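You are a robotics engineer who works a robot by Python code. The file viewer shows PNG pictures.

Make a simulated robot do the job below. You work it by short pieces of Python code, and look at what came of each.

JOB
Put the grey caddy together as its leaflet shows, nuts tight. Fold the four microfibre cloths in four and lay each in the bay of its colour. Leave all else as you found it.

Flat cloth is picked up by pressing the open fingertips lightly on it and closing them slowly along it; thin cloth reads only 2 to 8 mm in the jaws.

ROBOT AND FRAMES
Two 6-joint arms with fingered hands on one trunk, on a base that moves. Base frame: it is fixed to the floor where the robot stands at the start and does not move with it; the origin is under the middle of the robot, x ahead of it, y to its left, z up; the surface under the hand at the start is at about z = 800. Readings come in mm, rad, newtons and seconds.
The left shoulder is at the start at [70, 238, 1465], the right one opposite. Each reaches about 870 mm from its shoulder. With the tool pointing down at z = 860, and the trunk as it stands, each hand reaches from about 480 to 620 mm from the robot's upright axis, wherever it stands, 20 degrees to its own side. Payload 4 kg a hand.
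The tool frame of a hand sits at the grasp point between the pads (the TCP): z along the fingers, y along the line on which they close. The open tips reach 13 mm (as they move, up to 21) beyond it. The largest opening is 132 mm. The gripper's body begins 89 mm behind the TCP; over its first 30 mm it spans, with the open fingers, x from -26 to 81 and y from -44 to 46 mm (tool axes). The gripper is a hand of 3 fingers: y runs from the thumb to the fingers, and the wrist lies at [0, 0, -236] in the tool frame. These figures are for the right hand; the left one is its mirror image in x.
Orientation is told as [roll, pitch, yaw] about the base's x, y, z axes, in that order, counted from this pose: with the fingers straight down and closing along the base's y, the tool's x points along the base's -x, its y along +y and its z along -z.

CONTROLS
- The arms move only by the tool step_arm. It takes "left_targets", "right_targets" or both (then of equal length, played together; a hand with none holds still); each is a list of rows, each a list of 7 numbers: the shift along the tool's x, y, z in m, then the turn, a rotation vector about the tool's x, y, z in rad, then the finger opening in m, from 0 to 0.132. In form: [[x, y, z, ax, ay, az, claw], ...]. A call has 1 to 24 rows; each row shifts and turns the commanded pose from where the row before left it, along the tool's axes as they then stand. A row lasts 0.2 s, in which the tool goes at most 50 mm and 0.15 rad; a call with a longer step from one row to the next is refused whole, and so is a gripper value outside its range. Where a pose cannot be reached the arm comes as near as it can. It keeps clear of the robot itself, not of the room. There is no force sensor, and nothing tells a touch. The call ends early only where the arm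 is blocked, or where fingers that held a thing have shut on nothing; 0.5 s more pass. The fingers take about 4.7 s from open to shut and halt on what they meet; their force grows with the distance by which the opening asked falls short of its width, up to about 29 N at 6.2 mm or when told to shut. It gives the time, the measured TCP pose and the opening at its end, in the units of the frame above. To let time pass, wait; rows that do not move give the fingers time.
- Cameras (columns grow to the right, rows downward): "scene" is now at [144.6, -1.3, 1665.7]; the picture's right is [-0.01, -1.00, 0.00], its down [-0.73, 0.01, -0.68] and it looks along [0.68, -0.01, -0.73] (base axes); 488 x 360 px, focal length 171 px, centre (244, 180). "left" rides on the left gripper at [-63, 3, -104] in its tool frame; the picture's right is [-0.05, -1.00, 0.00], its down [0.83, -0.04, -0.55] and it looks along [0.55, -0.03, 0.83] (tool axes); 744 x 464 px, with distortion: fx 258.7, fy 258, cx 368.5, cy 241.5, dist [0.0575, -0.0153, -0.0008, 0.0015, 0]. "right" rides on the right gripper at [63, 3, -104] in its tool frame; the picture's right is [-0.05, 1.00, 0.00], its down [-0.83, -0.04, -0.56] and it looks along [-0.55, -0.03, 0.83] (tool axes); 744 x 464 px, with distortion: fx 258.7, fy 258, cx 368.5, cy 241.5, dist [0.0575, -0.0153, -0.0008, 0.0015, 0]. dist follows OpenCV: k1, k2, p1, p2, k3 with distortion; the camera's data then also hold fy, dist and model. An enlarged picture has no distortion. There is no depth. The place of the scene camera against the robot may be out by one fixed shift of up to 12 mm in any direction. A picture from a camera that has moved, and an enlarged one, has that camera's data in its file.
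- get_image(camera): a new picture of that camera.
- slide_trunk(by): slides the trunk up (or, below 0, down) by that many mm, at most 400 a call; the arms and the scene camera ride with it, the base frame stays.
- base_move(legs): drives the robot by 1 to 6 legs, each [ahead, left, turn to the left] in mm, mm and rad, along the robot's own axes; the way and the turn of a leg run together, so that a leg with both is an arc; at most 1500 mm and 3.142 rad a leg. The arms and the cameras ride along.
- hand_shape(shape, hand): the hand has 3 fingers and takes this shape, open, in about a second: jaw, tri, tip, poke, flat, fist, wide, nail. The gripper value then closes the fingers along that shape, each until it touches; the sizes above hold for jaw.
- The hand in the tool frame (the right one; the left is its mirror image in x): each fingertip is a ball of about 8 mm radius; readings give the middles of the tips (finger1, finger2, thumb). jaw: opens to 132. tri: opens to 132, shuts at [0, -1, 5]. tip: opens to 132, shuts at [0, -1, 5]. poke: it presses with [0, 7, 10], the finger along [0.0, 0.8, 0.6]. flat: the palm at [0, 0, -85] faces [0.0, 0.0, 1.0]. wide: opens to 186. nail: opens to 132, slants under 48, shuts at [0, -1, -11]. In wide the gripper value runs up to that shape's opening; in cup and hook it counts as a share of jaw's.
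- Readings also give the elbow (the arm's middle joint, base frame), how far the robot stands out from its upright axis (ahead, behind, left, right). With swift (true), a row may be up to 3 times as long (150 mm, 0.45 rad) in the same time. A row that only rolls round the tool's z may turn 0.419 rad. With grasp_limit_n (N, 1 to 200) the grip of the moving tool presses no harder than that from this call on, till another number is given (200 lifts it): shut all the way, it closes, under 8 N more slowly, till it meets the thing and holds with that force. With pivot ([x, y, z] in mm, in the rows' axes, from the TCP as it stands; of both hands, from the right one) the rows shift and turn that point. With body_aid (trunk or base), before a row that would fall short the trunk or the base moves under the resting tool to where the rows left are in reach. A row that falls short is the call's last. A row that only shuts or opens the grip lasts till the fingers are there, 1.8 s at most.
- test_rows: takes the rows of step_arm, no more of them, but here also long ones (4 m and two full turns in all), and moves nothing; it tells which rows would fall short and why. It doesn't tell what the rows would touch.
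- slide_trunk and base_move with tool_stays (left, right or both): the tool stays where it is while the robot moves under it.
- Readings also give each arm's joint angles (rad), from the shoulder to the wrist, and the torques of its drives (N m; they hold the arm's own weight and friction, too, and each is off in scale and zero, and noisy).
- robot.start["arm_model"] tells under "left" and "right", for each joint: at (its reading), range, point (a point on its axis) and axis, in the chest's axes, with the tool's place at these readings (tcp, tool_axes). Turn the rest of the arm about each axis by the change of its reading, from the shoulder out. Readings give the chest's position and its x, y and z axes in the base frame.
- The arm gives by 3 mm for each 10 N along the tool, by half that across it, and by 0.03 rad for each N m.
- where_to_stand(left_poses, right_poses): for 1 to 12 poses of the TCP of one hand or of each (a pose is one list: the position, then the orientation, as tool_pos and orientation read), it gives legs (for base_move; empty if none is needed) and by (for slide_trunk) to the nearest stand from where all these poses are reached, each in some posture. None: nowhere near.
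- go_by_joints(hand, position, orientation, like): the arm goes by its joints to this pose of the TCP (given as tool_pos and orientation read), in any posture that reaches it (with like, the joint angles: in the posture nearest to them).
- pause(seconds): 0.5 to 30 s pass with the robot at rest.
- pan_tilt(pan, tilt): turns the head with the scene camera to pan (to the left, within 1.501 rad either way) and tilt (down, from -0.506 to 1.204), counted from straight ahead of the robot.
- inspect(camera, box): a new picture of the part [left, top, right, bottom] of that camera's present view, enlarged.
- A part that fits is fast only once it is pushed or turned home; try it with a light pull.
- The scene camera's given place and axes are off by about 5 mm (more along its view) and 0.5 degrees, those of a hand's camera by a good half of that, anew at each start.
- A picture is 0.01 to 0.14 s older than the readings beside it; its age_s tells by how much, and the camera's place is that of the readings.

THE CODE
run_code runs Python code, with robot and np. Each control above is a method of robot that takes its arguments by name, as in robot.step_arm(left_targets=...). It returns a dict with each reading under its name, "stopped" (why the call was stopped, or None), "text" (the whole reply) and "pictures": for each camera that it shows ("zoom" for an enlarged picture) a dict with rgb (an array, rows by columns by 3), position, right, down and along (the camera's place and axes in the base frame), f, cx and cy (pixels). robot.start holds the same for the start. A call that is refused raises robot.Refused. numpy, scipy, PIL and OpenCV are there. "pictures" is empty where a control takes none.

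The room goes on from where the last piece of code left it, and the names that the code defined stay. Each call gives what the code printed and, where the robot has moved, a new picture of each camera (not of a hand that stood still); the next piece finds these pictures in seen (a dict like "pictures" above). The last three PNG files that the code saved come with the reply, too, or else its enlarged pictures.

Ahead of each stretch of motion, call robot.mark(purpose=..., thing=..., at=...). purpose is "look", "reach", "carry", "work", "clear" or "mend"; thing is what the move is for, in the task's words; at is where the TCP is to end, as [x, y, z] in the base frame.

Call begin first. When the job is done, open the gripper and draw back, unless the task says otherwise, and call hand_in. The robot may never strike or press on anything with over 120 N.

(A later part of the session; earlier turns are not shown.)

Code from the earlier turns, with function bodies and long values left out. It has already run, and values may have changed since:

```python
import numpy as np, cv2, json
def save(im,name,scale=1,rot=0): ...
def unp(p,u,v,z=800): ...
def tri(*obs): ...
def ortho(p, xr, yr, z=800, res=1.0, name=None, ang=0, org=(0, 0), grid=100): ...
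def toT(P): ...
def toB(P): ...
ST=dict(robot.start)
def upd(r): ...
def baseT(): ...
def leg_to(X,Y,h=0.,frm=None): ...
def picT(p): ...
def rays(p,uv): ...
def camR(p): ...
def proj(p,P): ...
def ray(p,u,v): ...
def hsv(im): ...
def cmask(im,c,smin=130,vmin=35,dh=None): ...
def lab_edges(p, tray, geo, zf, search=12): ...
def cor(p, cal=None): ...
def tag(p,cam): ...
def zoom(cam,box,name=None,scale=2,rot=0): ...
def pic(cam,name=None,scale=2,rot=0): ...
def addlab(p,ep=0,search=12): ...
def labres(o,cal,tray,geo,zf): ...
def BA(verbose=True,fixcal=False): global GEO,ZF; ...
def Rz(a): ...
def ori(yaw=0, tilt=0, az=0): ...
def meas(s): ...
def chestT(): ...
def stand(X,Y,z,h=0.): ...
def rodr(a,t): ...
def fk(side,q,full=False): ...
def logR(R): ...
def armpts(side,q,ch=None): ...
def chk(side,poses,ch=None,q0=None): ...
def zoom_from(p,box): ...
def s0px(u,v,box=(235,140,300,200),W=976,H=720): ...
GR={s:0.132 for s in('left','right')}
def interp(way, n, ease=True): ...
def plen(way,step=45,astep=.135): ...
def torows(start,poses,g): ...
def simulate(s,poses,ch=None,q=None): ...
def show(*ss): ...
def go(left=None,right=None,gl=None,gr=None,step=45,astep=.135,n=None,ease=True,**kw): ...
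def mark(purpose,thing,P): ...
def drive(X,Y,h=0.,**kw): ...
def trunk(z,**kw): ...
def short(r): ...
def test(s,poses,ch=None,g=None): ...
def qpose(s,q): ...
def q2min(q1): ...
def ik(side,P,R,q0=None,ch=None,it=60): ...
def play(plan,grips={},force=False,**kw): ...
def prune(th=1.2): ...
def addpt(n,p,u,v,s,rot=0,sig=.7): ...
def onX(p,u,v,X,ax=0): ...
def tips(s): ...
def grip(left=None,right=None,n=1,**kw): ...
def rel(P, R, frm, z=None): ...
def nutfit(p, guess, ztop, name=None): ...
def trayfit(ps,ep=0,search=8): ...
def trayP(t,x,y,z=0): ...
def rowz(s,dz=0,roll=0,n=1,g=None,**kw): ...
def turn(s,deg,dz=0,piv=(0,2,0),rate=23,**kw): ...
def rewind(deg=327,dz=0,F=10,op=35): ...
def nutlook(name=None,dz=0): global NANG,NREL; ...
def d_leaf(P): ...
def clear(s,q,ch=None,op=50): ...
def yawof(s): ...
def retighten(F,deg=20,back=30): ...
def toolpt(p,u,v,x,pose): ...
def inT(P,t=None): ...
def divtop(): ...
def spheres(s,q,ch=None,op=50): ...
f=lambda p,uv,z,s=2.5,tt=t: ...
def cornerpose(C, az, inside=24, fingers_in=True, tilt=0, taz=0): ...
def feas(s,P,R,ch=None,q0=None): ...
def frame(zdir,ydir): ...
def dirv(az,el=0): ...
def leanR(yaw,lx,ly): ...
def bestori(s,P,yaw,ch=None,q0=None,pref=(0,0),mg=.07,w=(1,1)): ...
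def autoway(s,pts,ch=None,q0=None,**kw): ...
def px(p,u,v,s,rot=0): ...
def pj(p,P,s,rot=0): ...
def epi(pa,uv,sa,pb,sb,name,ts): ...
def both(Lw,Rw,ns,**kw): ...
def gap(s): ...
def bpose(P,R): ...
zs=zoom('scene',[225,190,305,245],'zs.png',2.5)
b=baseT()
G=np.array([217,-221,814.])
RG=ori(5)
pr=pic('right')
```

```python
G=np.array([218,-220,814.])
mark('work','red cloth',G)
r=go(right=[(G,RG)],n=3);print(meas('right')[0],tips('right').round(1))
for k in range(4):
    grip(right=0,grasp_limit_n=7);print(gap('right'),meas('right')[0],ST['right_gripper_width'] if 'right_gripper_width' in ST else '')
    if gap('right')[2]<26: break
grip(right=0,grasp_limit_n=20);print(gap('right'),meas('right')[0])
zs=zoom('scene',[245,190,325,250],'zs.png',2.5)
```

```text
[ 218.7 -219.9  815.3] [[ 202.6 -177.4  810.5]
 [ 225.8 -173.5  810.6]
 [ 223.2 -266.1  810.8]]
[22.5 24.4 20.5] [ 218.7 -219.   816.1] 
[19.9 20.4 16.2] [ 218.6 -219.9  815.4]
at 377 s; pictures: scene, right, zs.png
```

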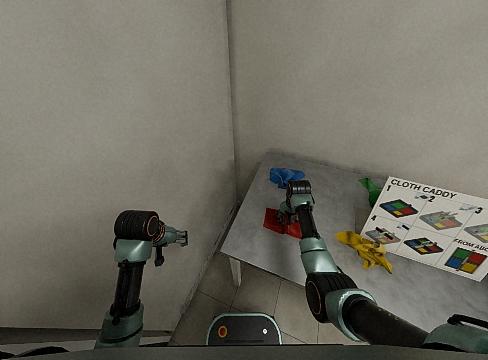

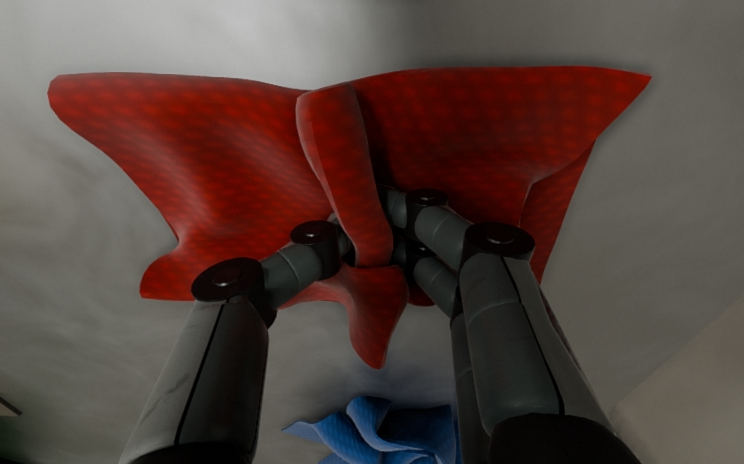

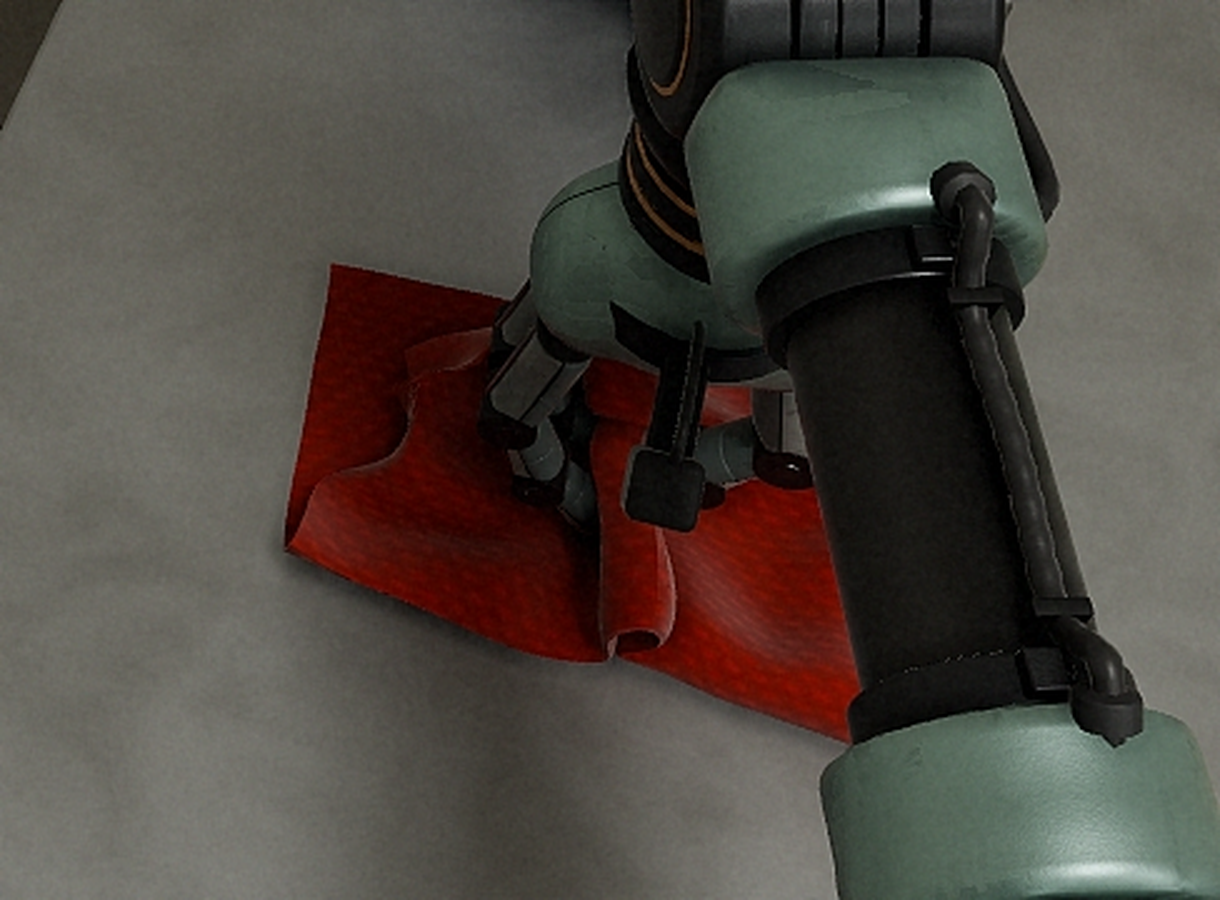

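```python
print('C',unp(*px(zs,332,264,2.5),802).round(),'near-left',unp(*px(zs,287,548,2.5),806).round())
pr=pic('right');_=ortho(pr,(110,330),(-400,-30),805,.4,'o.png',grid=50);zr=zoom('right',[240,50,500,390],'zr.png',1.6)
```

```text
C [ 267. -113.  802.] near-left [ 163. -129.  806.]
at 377 s; pictures: o.png, zr.png
```

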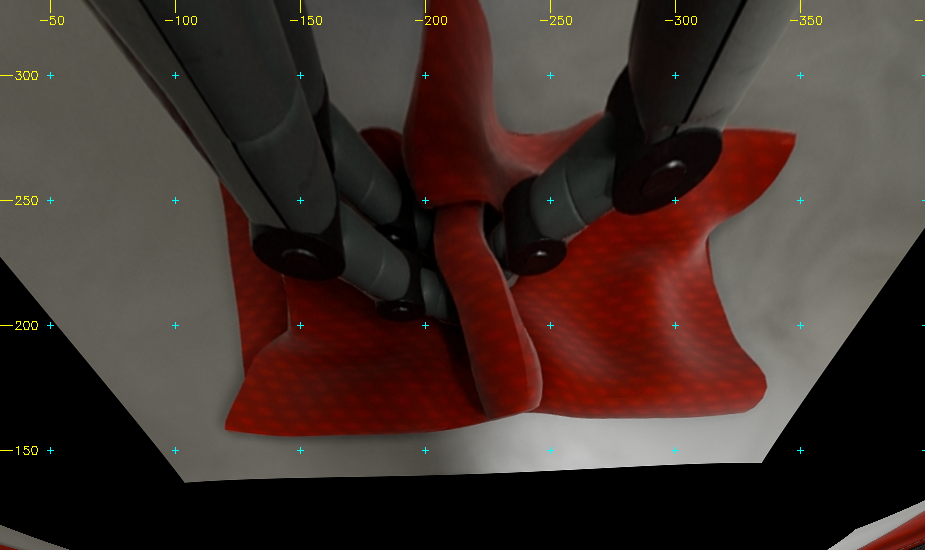

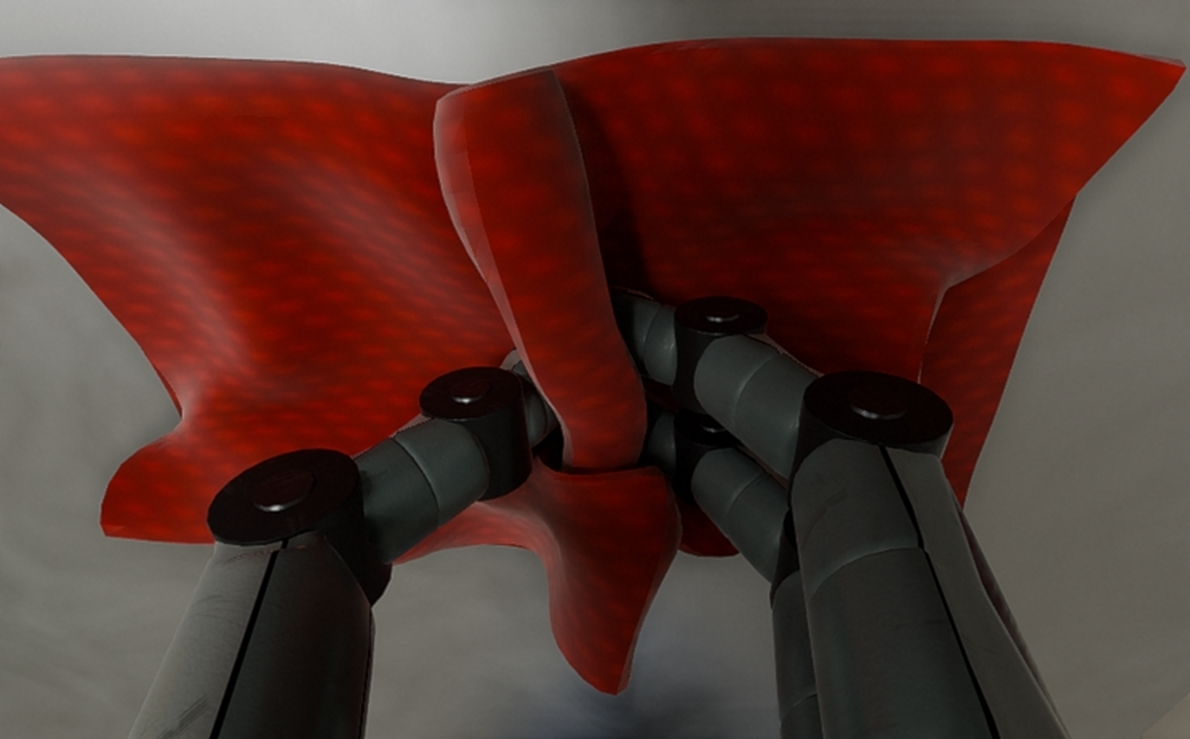

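```python
mark('carry','red cloth',(218,-222,965))
Rw=[((218,-220,850),RG)]+autoway('right',[((218,-225,965),5,(5,0))])
r=go(right=Rw,n=8)
show();print(gap('right'))
zs=zoom('scene',[250,165,330,245],'zs.png',2.5)
```

```text
r [ 218 -225  965] 5 (np.float64(10.0), np.float64(10.0)); 
left [-72.8 143.3 925.3] rpy [   2.    11.9 -148.2] grip 44.3 q [-0.17, 0.08, 2.28, 0.08, -1.9, -1.34]
right [ 217.8 -224.9  962.9] rpy [  9.  -10.6   4.3] grip 1.5 q [0.28, -0.06, 1.89, 0.04, -1.94, -1.25]
[21.  20.4 16.6]
at 380 s; pictures: scene, right, zs.png
```

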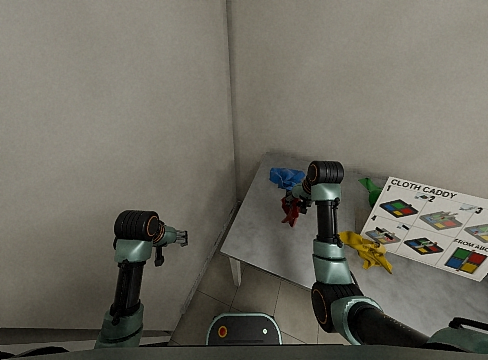

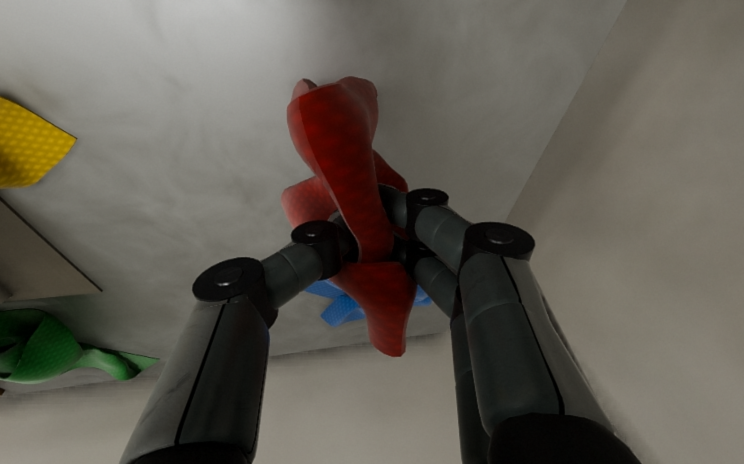

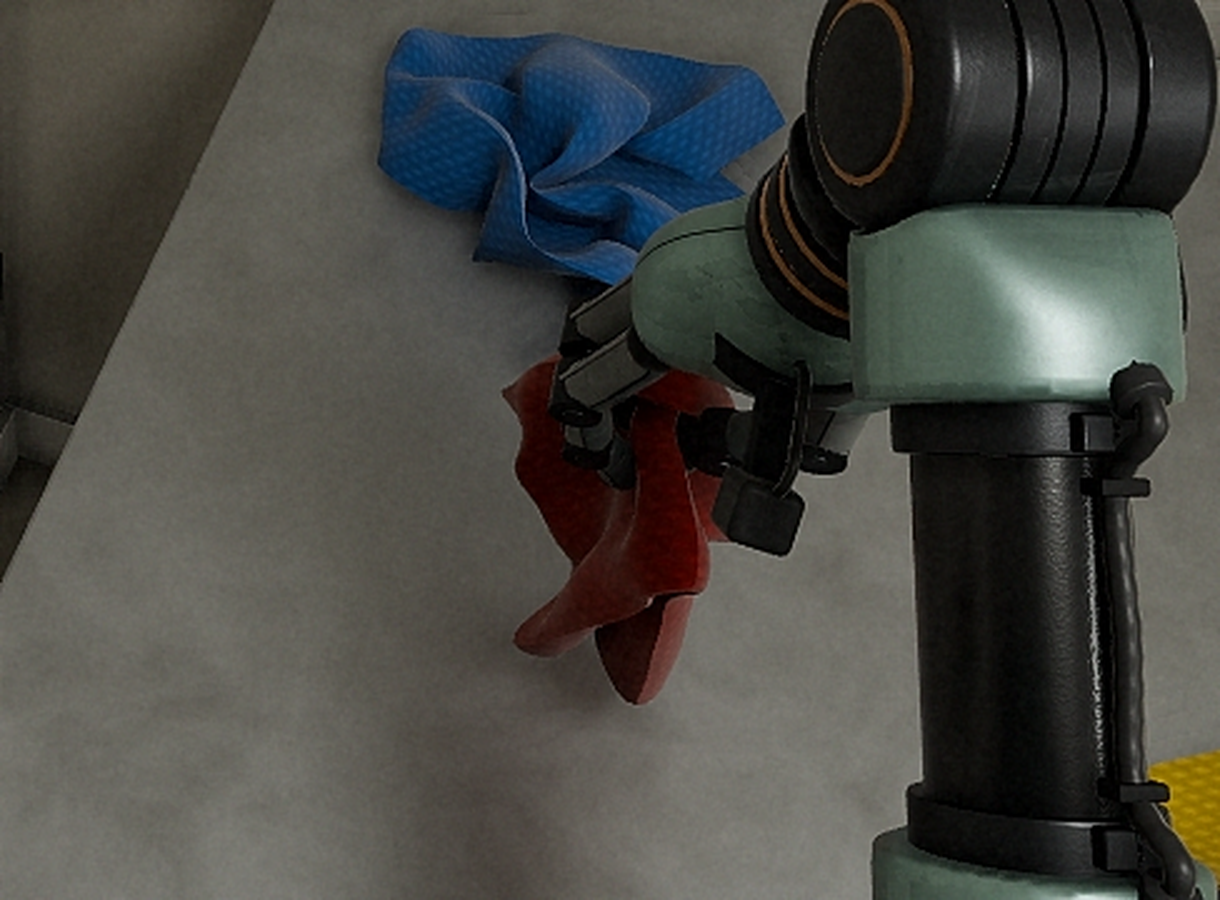

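```python
pl=pic('left');print(pj(pl,[(218,-225,900),(218,-225,963)],1),pl['position'])
zr=zoom('right',[240,50,500,390],'zr.png',1.6);zs=zoom('scene',[270,190,310,235],'zs.png',2.5)
print(ST['right_fingertips'],[k for k in ST])
```

```text
[[ -21.  224.]
 [1511.  173.]] [-140.2  100.9 1012.4]
[[12.6, 9.2, 5.3], [-11.8, 8.9, 5.2], [0.1, -7.6, 4.3]] ['stopped', 'text', 't', 'left_tool_pos', 'left_orientation', 'left_grip_width', 'left_shape', 'left_fingertips', 'left_joint angles', 'left_joint torques', 'left_elbow', 'right_tool_pos', 'right_orientation', 'right_grip_width', 'right_shape', 'right_fingertips', 'right_joint angles', 'right_joint torques', 'right_elbow', 'trunk travel left (down, up)', 'robot x, y, heading', 'stands out', 'chest position', 'chest axes', 'head pan, tilt', 'pictures', 'arm_model', 'taken', 'left hand out of reach, approached as far as the arm can', "left joints allow a turn about the tool's z of", "right joints allow a turn about the tool's z of", 'cut short']
at 380 s; pictures: zr.png, zs.png
```

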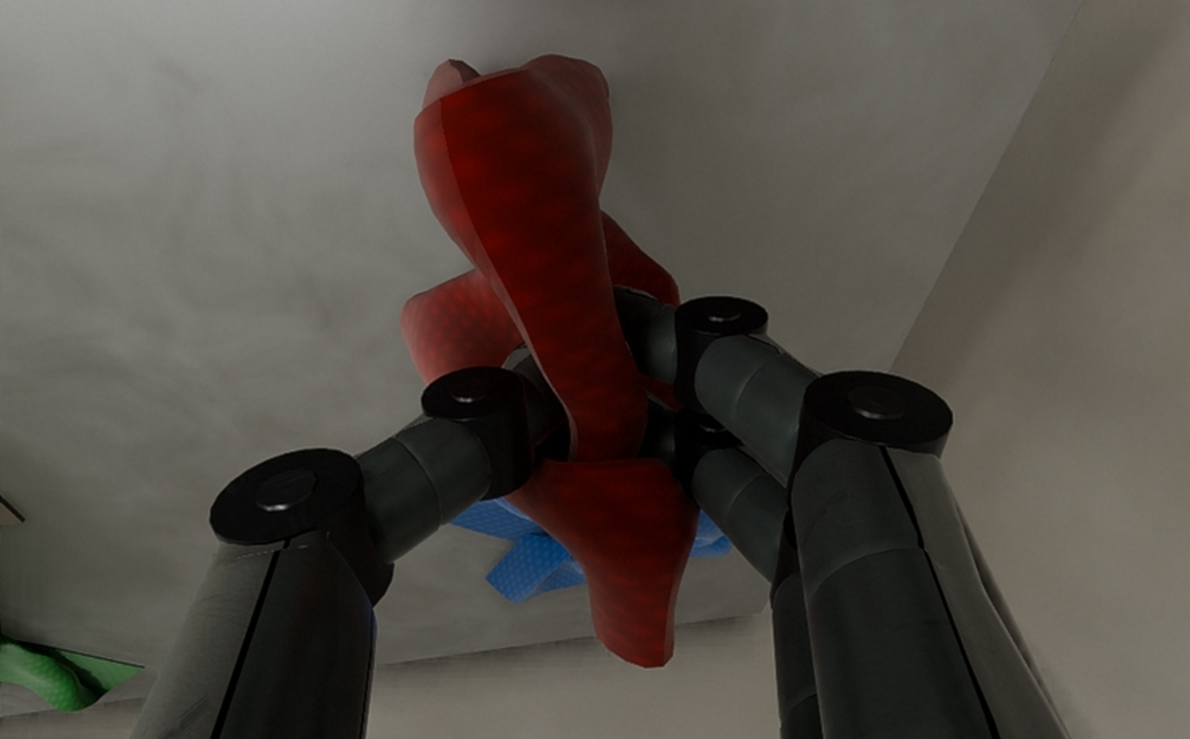

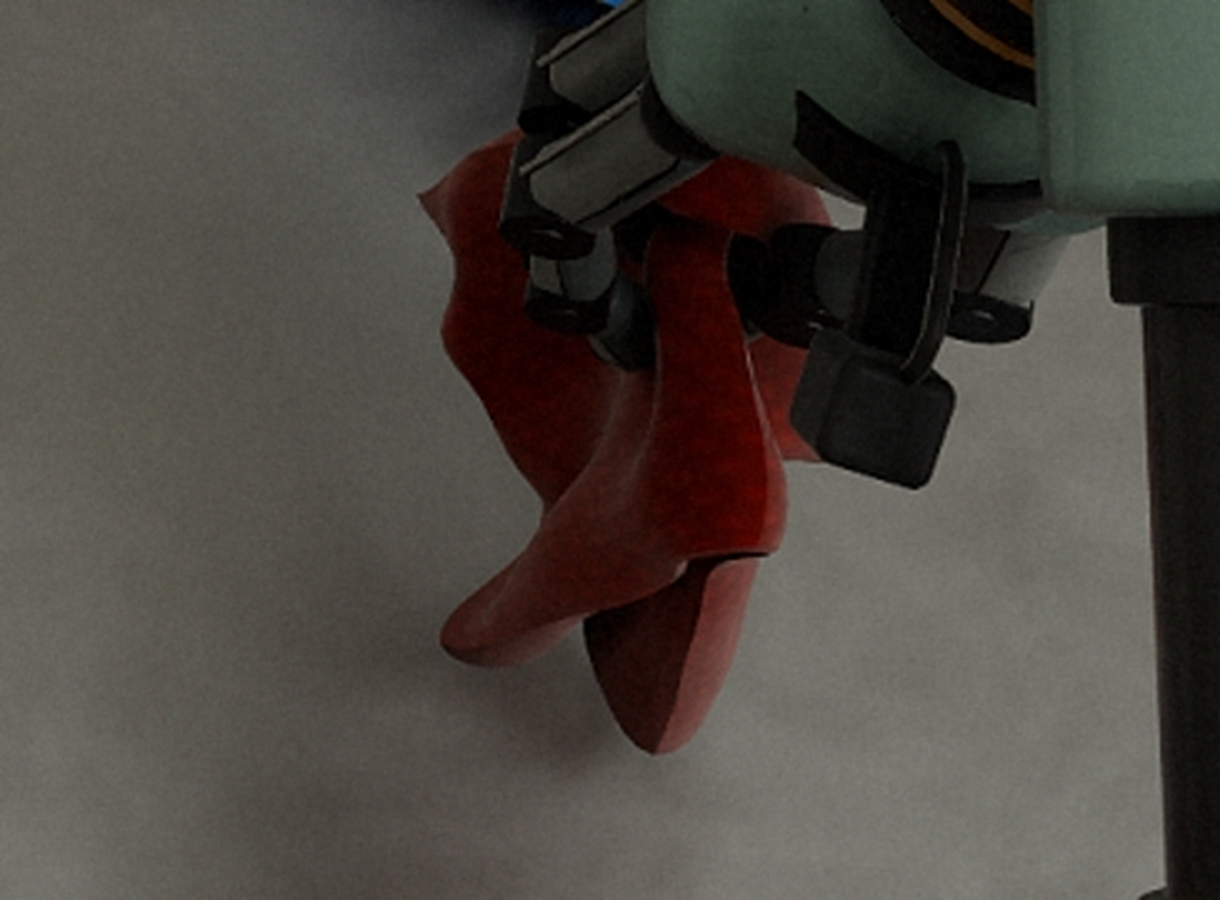

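```python
mark('carry','red cloth',(200,-260,1020))
Rw=autoway('right',[((205,-255,1020),-90,(25,15))])
r=go(right=Rw,astep=.13)
show();print(gap('right'))
```

```text
r [ 205 -255 1020] -90 (np.float64(25.0), np.float64(15.0)); 
left [-72.7 143.2 925.2] rpy [   2.    11.9 -148.2] grip 44.3 q [-0.17, 0.08, 2.28, 0.08, -1.9, -1.34]
right [ 204.4 -254.5 1020.3] rpy [ 25.7  14.5 -87. ] grip 1.3 q [0.11, 0.02, 2.24, 0.1, -1.85, 0.44]
[21.  20.4 16.6]
at 383 s; pictures: scene, right
```

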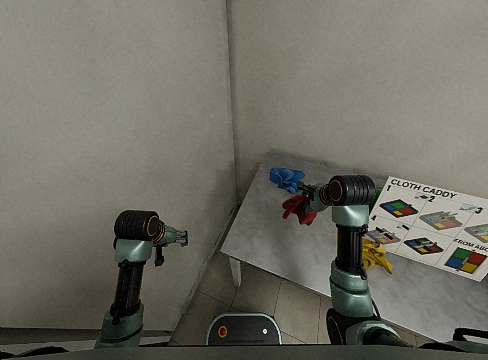

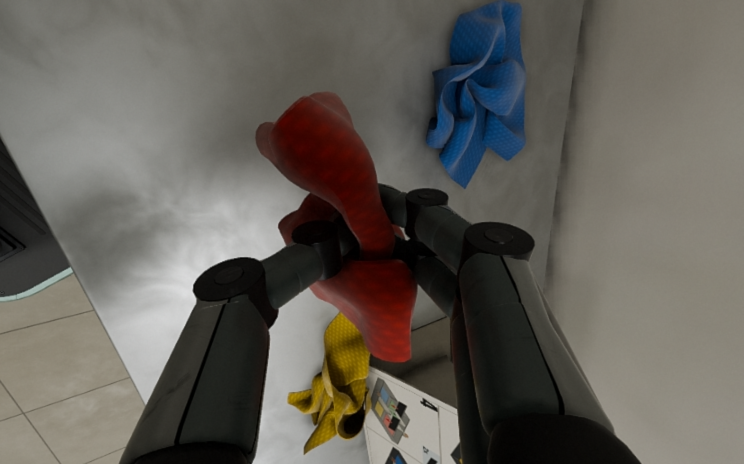

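```python
ps=pic('scene');u,v=pj(ps,[meas('right')[0]],1)[0];print(u,v)
zs=zoom('scene',[u-30,v-18,u+30,v+38],'zs.png',2.5);zr=zoom('right',[130,30,550,400],'zr.png',1.6)
```

```text
305.0 200.0
at 383 s; pictures: zs.png, zr.png
```

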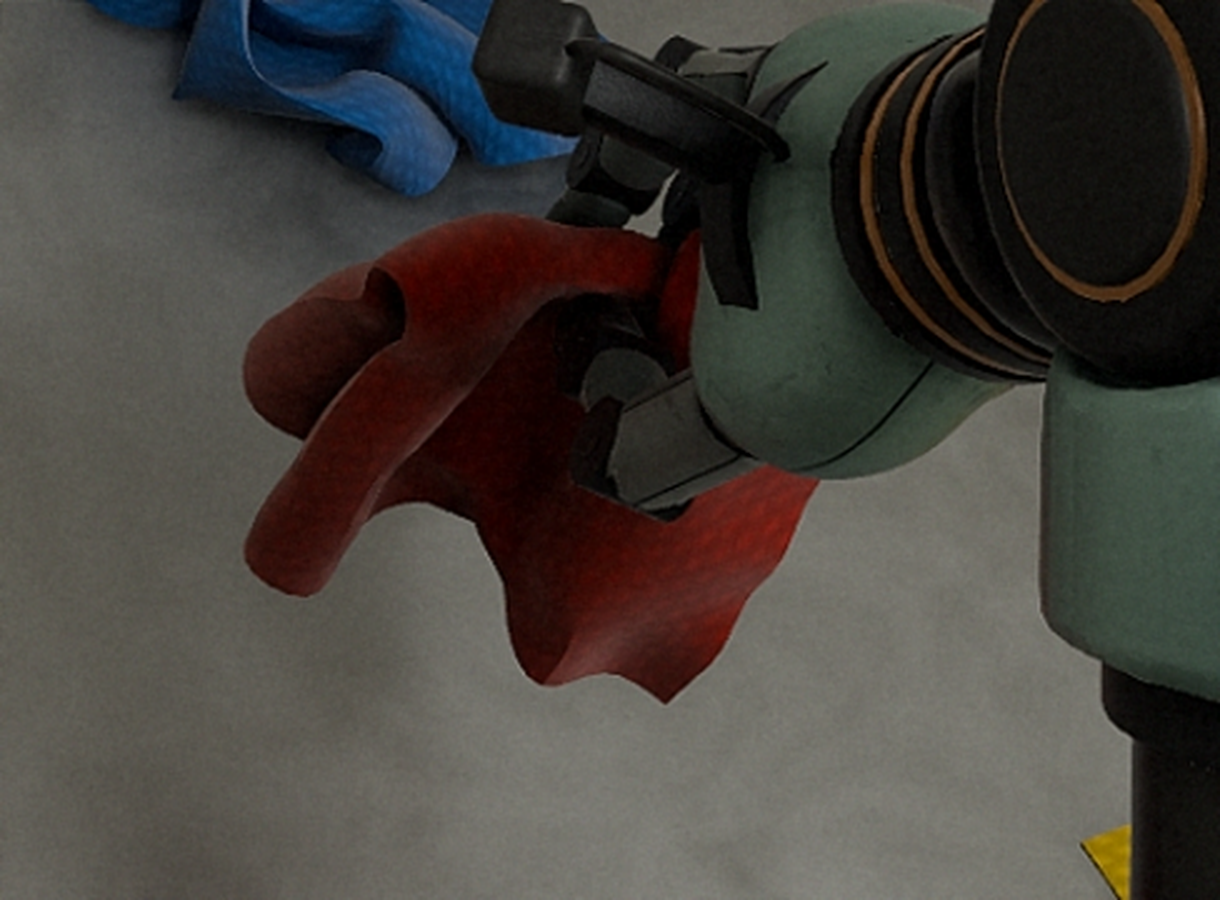

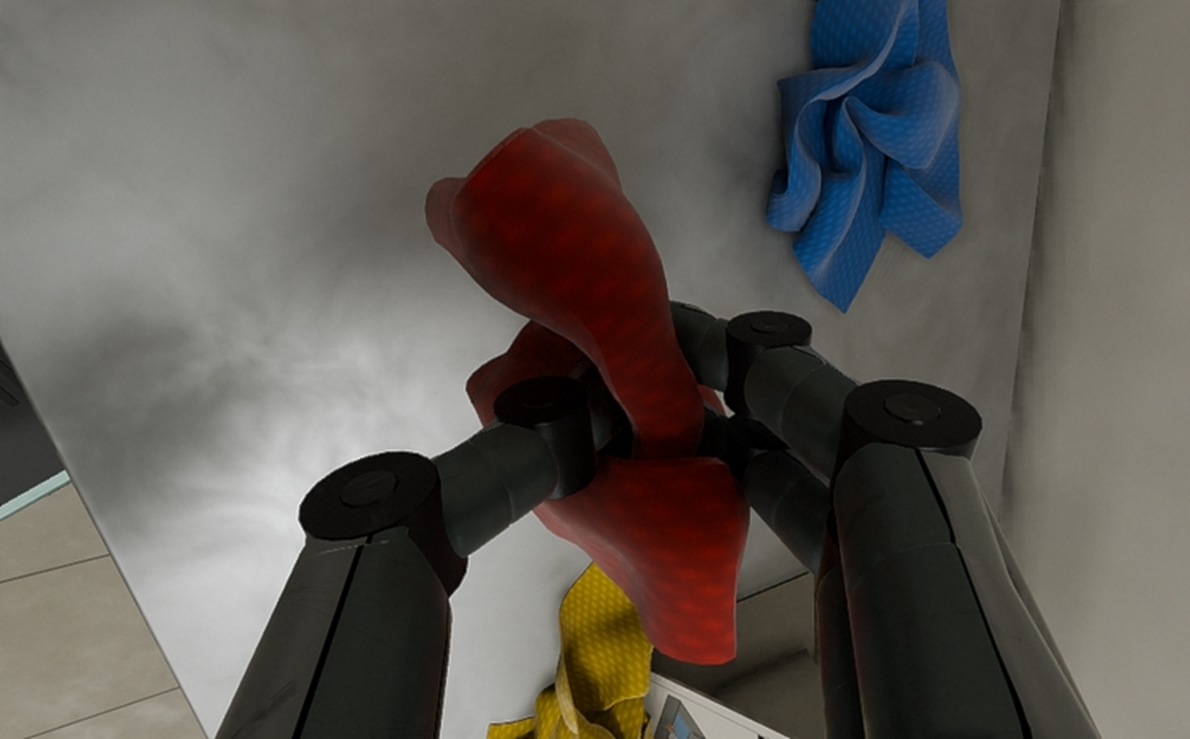

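```python
TC=np.array([265.0,-1190.5])
BOX=[((-188,-188,800),(-185,188,854)),((185,-188,800),(188,188,854)),((-188,-188,800),(188,-185,854)),((-188,185,800),(188,188,854)),((-220,-3,800),(220,3,860)),((-2,-185,800),(2,185,868)),((-72,-8,860),(72,8,942)),((190,-18,854),(225,18,876)),((-225,-18,854),(-190,18,876))]
BN=['nearwall','farwall','rightwall','leftwall','plate','divider','handle','nutF','nutN']
def dtray(P):
    p=np.r_[Rz(-.0058)[:2,:2]@(P[:2]-TC),P[2]]
    return min((np.linalg.norm(np.maximum(0,np.maximum(np.array(a)-p,p-np.array(b)))),n) for (a,b),n in zip(BOX,BN))
def trayclear(s,q,ch=None,op=0):
    return min((round(dtray(P)[0]-r),dtray(P)[1],n) for P,r,n in spheres(s,q,ch,op))
def baypath(x0,Y):
    # x0: X of the wall that the ends sweep over
    return [((x0-75,Y,985),(12,0)),((x0-5,Y,958),(5,0)),((x0+45,Y,925),(-8,0)),((x0+92,Y,888),(-18,0)),((x0+126,Y,858),(-22,0)),((x0+126,Y,842),(-20,0))]
for X,Y,h,z in ((-150,-1130,10,1340),(-120,-1130,10,1340),(-150,-1130,10,1400),(-130,-1130,10,1400),(-130,-1220,22,1400),(-110,-1130,10,1430)):
    ch=stand(X,Y,z,np.radians(h));out=[];q=ST['right_joint angles']
    for P,l in baypath(266,-1286):
        m,q=feas('right',P,leanR(-90,*l),ch,q);out.append(round(m,2))
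    print(X,Y,h,z,out,trayclear('right',q,ch,26))
```

```text
-150 -1130 10 1340 [-0.99, -0.58, -0.81, -0.47, 0.03, 0.09] (4, 'farwall', 'finger')
-120 -1130 10 1340 [-1.29, -0.54, -0.93, -0.67, -0.17, 0.02] (4, 'farwall', 'finger')
-150 -1130 10 1400 [-0.69, 0.06, -0.06, 0.06, 0.26, 0.3] (4, 'farwall', 'finger')
-130 -1130 10 1400 [-0.97, 0.04, -0.12, 0.03, 0.19, 0.25] (4, 'farwall', 'finger')
-130 -1220 22 1400 [-2.2, -0.36, -0.13, 0.01, 0.13, 0.19] (4, 'farwall', 'finger')
-110 -1130 10 1430 [-0.96, 0.02, 0.05, 0.1, 0.25, 0.25] (4, 'farwall', 'finger')
at 383 s; pictures: none, as the robot has not moved
```

```python
def evalpath(s,path,yaw,ch,q):
    out=[]
    for P,l in path[::-1]:
        m,q=feas(s,P,leanR(yaw,*l),ch,q);out.append(round(m,2))
    return out[::-1]
best=[]
for X in (-200,-170,-140):
  for Y,h in ((-1080,0),(-1120,10),(-1150,10),(-1190,22)):
    for z in (1420,1450,1480):
        o=evalpath('right',baypath(266,-1286),-90,stand(X,Y,z,np.radians(h)),[.6,0,0,1.,0,-1.7,0.2]);best.append((min(o),X,Y,h,z,o))
for b_ in sorted(best,reverse=True)[:6]: print(b_)
```

```text
(-0.08, -170, -1120, 10, 1420, [-0.01, 0.12, 0.06, 0.17, -0.07, -0.08])
(-0.17, -170, -1190, 22, 1480, [-0.17, 0.19, 0.24, 0.32, -0.11, -0.13])
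(-0.18, -140, -1120, 10, 1480, [-0.02, 0.13, 0.19, 0.25, -0.16, -0.18])
(-0.18, -200, -1190, 22, 1450, [0.01, 0.22, 0.17, 0.28, -0.17, -0.18])
(-0.23, -170, -1120, 10, 1450, [0.02, 0.15, 0.15, 0.28, -0.22, -0.23])
(-0.28, -140, -1080, 0, 1450, [-0.21, 0.03, 0.08, 0.18, -0.27, -0.28])
at 383 s; pictures: none, as the robot has not moved
```

```python
mark('carry','red cloth',(238,-1275,1090))
trunk(1410)
drive(-285,-1140,np.radians(10))
show();print(gap('right'))
ps=pic('scene','s.png',2)
```

```text
base [-278.879, -1115.47, 0.188]
left [  50.8 -801.6  994.2] rpy [   2.1   11.9 -159.2] grip 44.3 q [-0.17, 0.08, 2.28, 0.08, -1.9, -1.34]
right [  247.1 -1245.3  1089.6] rpy [ 25.7  14.4 -97.9] grip 1.3 q [0.11, 0.02, 2.24, 0.1, -1.84, 0.44]
[21.  20.4 16.6]
at 390 s; pictures: scene, right, left, s.png
```

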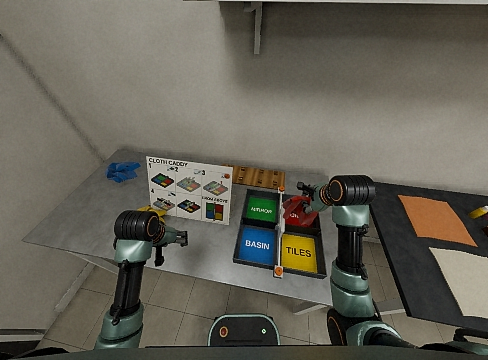

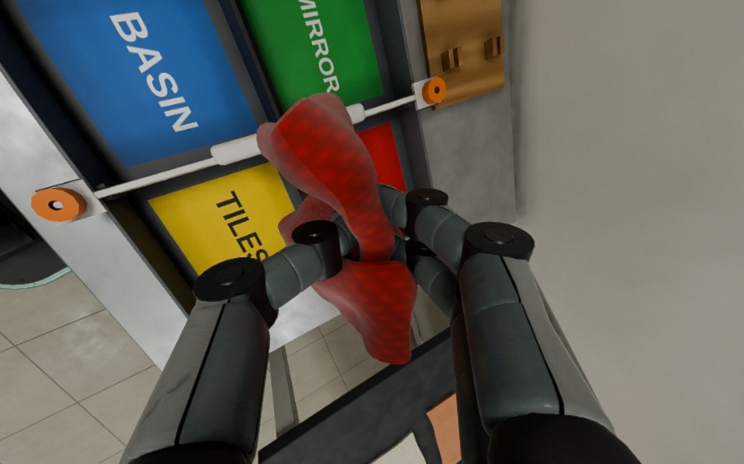

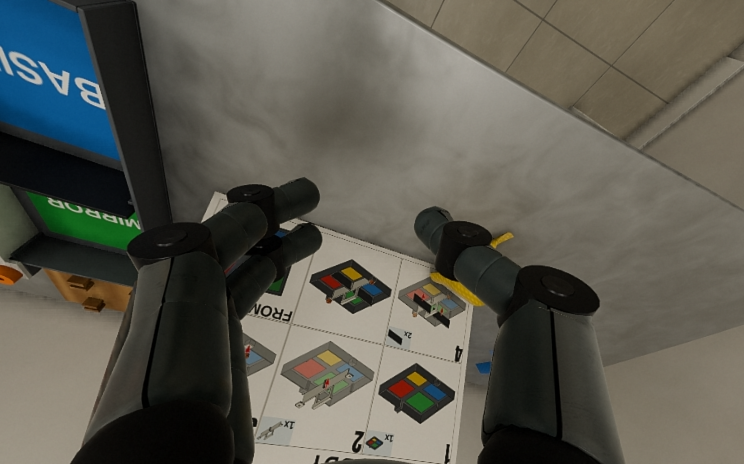

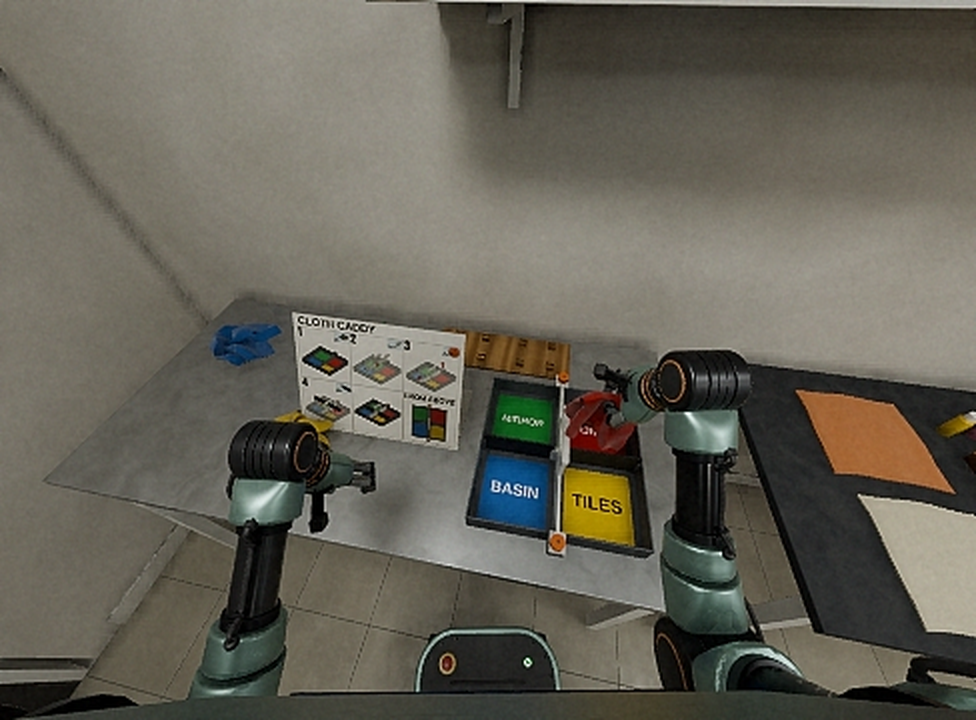

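```python
zs=zoom('scene',[225,175,335,285],'zs.png',2.5);_=ortho(zs,(20,500),(-1420,-960),854,.6,'o.png',grid=50)
pr=pic('right');print(unp(pr,55,204,874.5).round(1),unp(pr,435,90,874.5).round(1))
```

```text
[   57.2 -1192.1   874.5] [  468.  -1190.5   874.5]
at 390 s; pictures: zs.png, o.png
```

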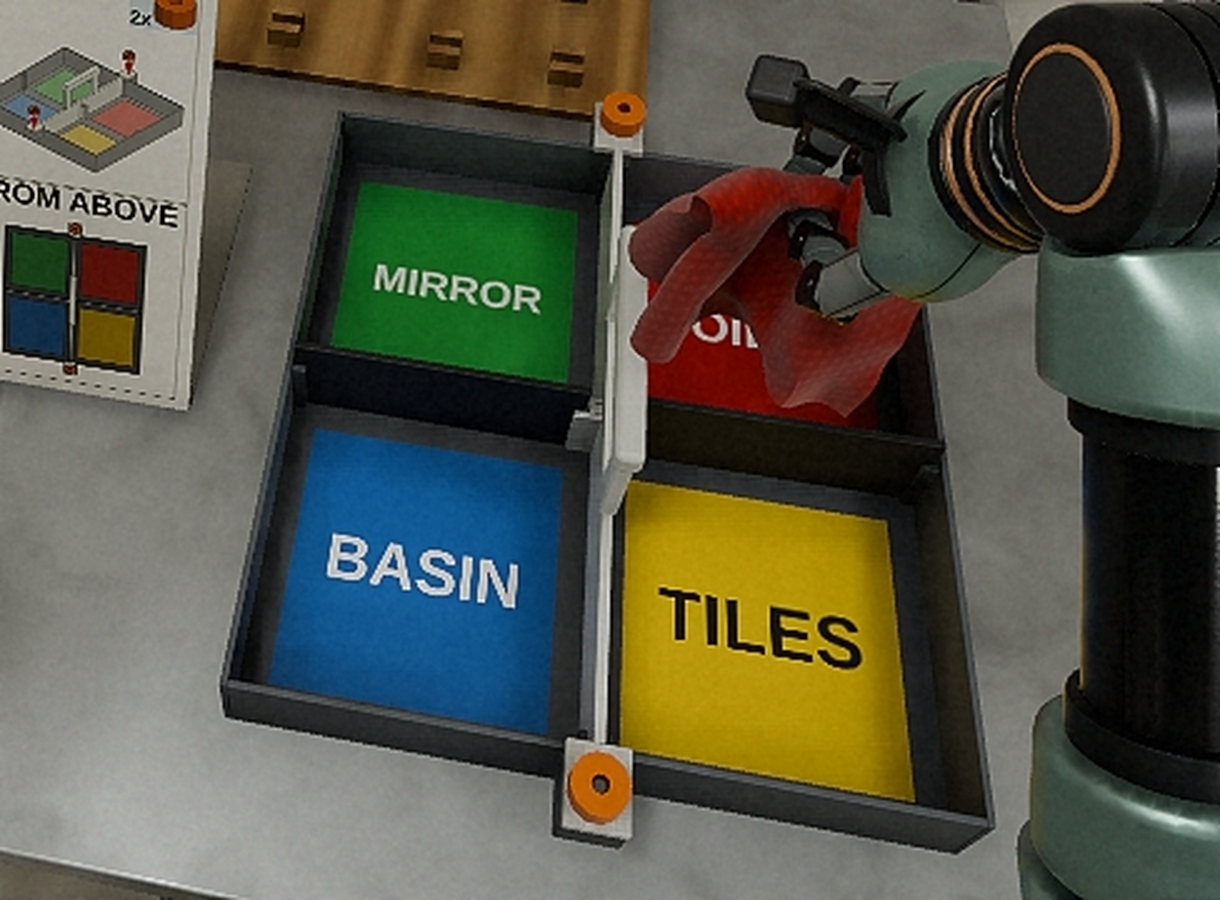

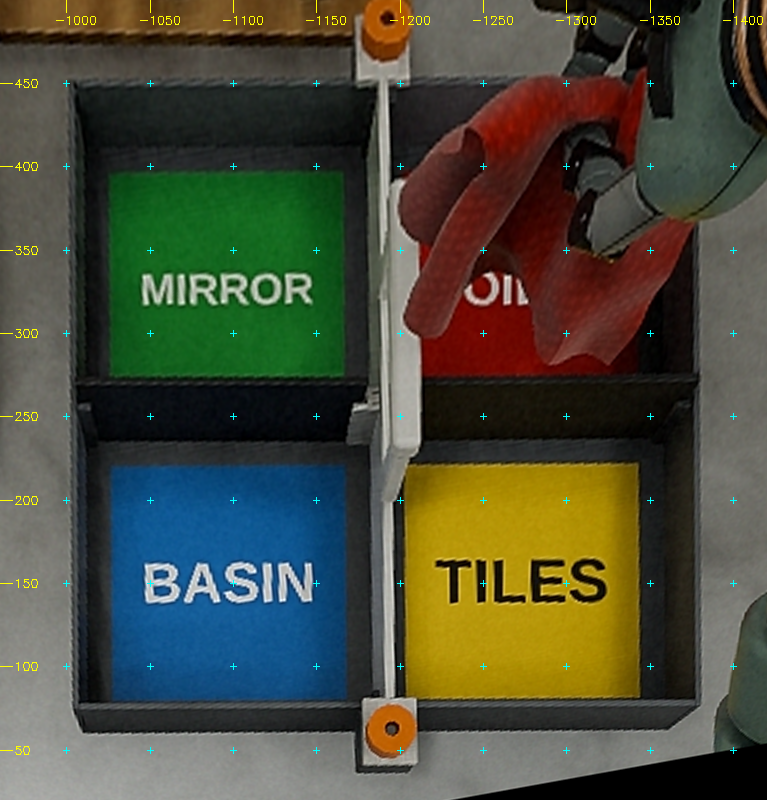

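```python
mark('carry','red cloth',(386,-1288,845))
Y=-1289
W=[((226,Y,1030),leanR(-90,15,8)),((222,Y,962),leanR(-90,5,2)),((262,Y,948),leanR(-90,0,0)),((300,Y,930),leanR(-90,-5,0))]
print(simulate('right',interp([meas('right')]+[(np.array(P,float),R) for P,R in W],10))[:2])
r=go(right=W,n=10)
drive(-135,-1130,np.radians(10),tool_stays='right')
show()
zs=zoom('scene',[255,190,345,280],'zs.png',2.5)
```

```text
(0.02939401139488022, 0.11643568191710951)
base [-138.039, -1130.971, 0.177]
left [ 195.9 -819.5  994.6] rpy [   2.    11.9 -159.7] grip 44.3 q [-0.17, 0.08, 2.28, 0.08, -1.9, -1.34]
right [  299.5 -1286.6   930.2] rpy [ -5.2   0.  -89.9] grip 1.1 q [0.05, -0.02, 1.85, -0.0, -1.99, 0.18]
at 396 s; pictures: scene, right, left, zs.png
```

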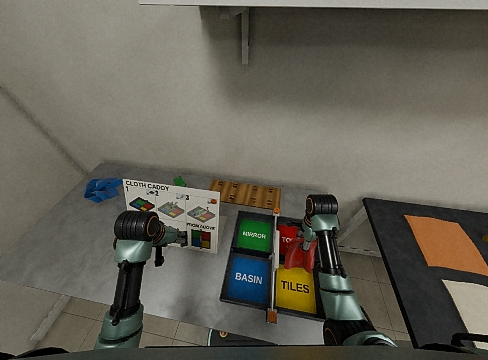

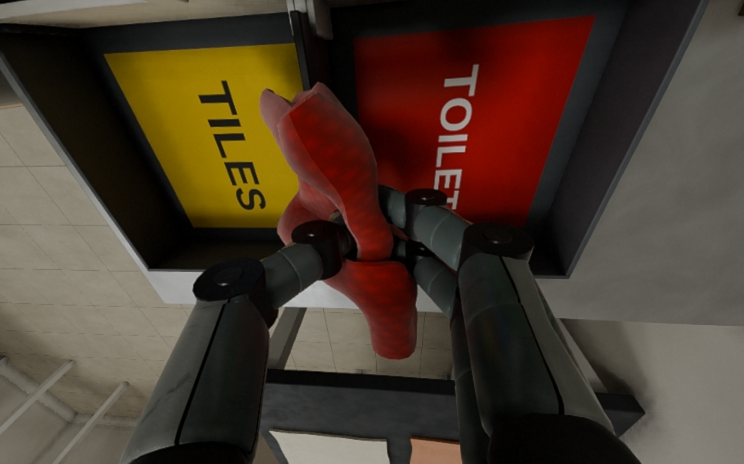

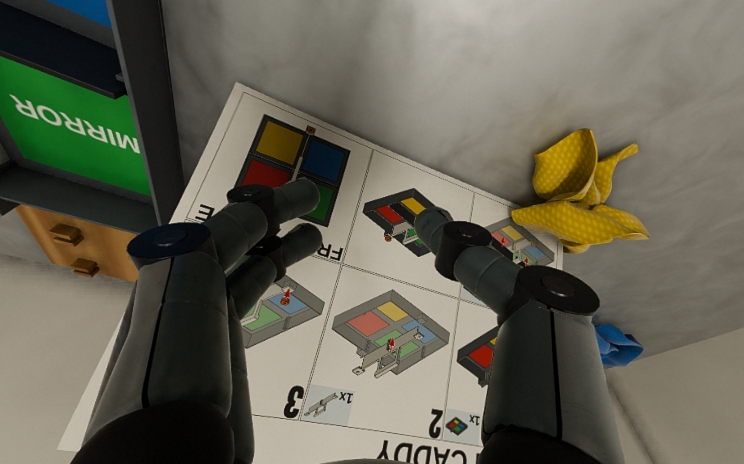

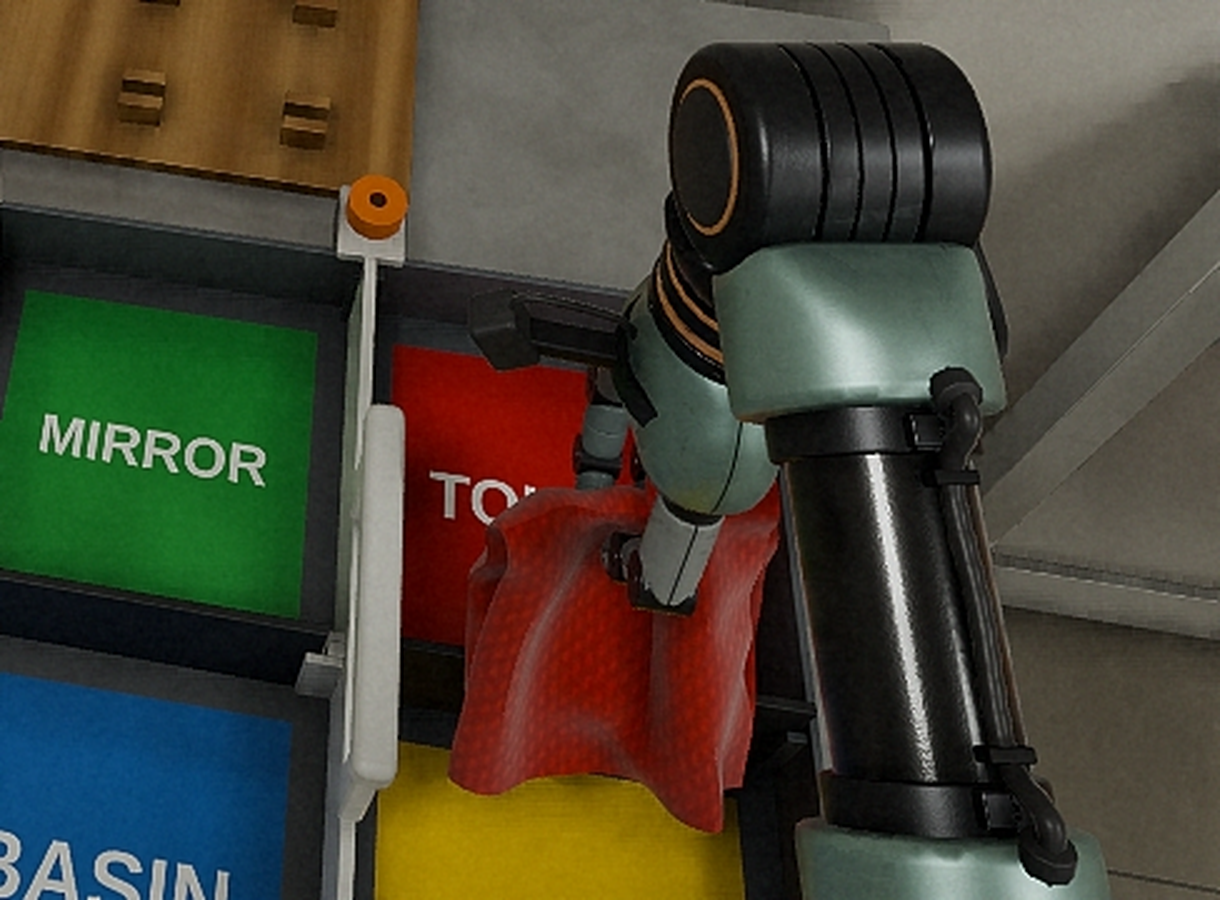

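```python
Y=-1284
W=[((345,Y,902),leanR(-90,-15,0)),((385,Y,880),leanR(-90,-22,0)),((405,Y,868),leanR(-90,-25,0))]
ps_=interp([meas('right')]+[(np.array(P,float),R) for P,R in W],7);w,m,qs=simulate('right',ps_);print(w,m,[trayclear('right',q)[:2] for q in qs])
r=play({'right':ps_})
show()
zs=zoom('scene',[265,200,335,275],'zs.png',2.5)
```

```text
0.06757913364192306 0.015241010319679171 [(54, 'divider'), (57, 'divider'), (58, 'handle'), (63, 'handle'), (48, 'farwall'), (27, 'farwall'), (15, 'farwall')]
left [ 196.5 -819.5  994.5] rpy [   2.    11.9 -159.7] grip 44.3 q [-0.17, 0.08, 2.28, 0.08, -1.9, -1.34]
right [  405.6 -1283.5   867.2] rpy [-25.1   0.  -89.9] grip 0.8 q [0.74, 0.04, 0.56, 0.09, -1.74, 0.14]
at 398 s; pictures: scene, right, zs.png
```

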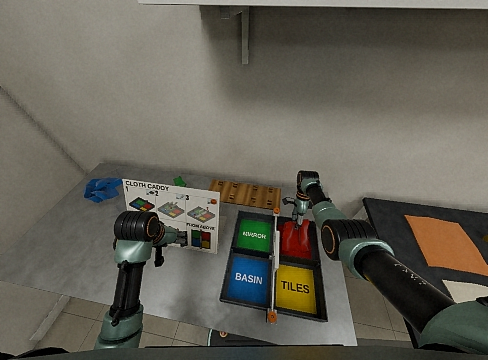

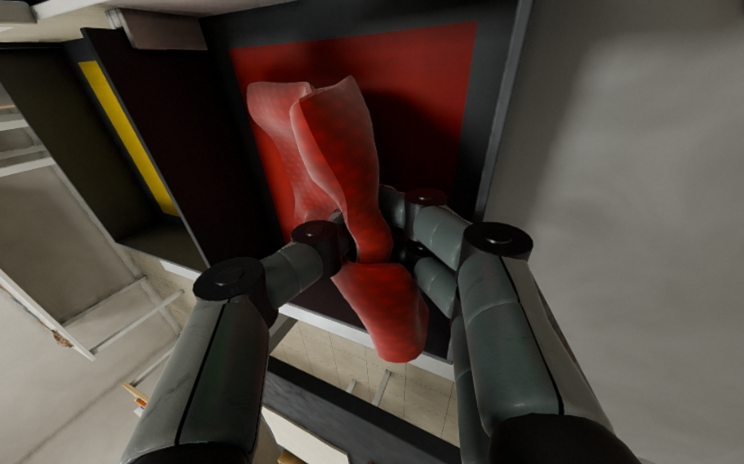

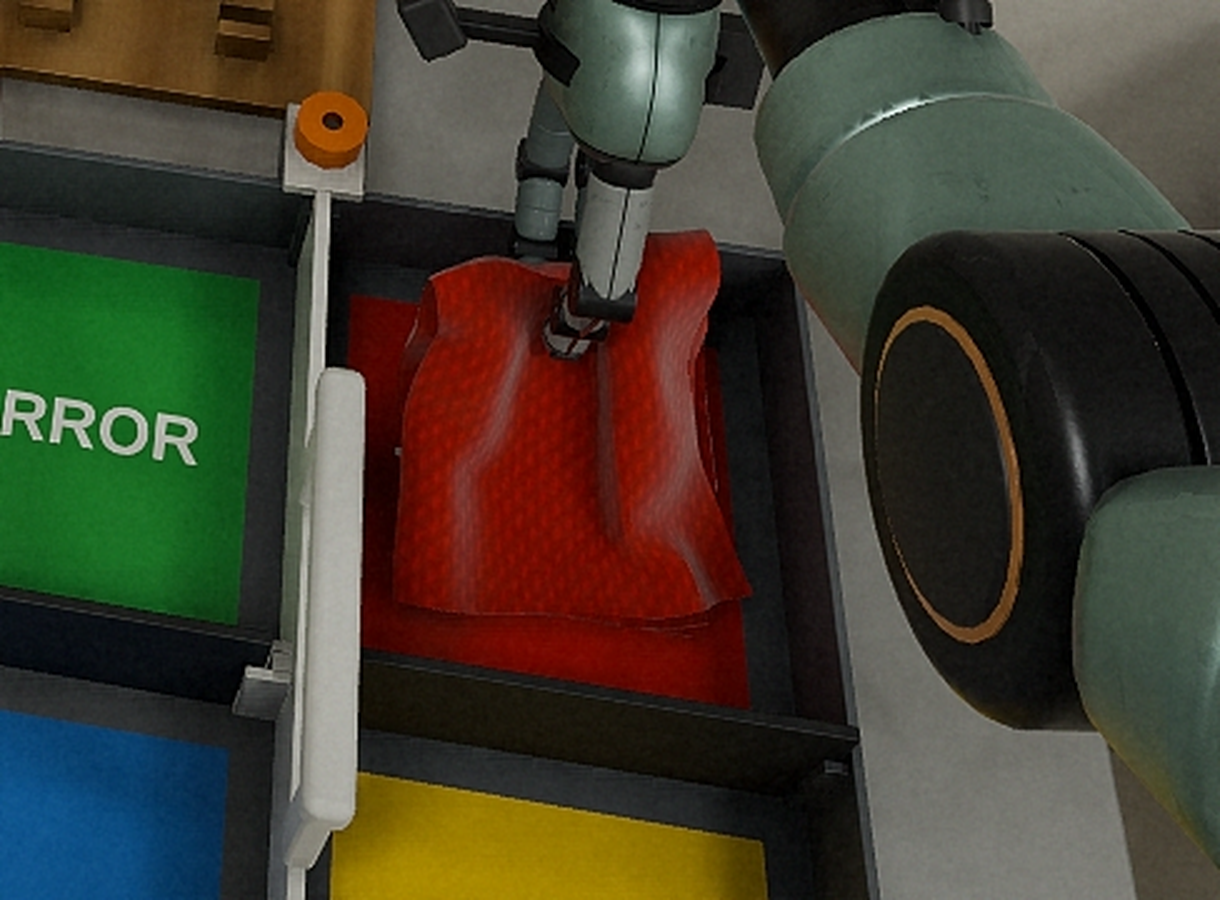

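```python
_=ortho(zs,(250,480),(-1400,-1170),815,.3,'o.png',grid=20);zr=zoom('right',[200,40,500,380],'zr.png',1.6)
print(tri(px(zs,397,600,2.5),px(zr,*pj(zr,[unp(*px(zs,397,600,2.5),820)],1.6)[0],1.6)))
print(pj(zr,[unp(*px(zs,397,600,2.5),z) for z in (806,820,835,850)],1.6))
```

```text
(array([  302.9, -1228.7,   819.9]), [0.0, 0.0])
[[408. 100.]
 [356.  95.]
 [292.  90.]
 [220.  85.]]
at 399 s; pictures: o.png, zr.png
```

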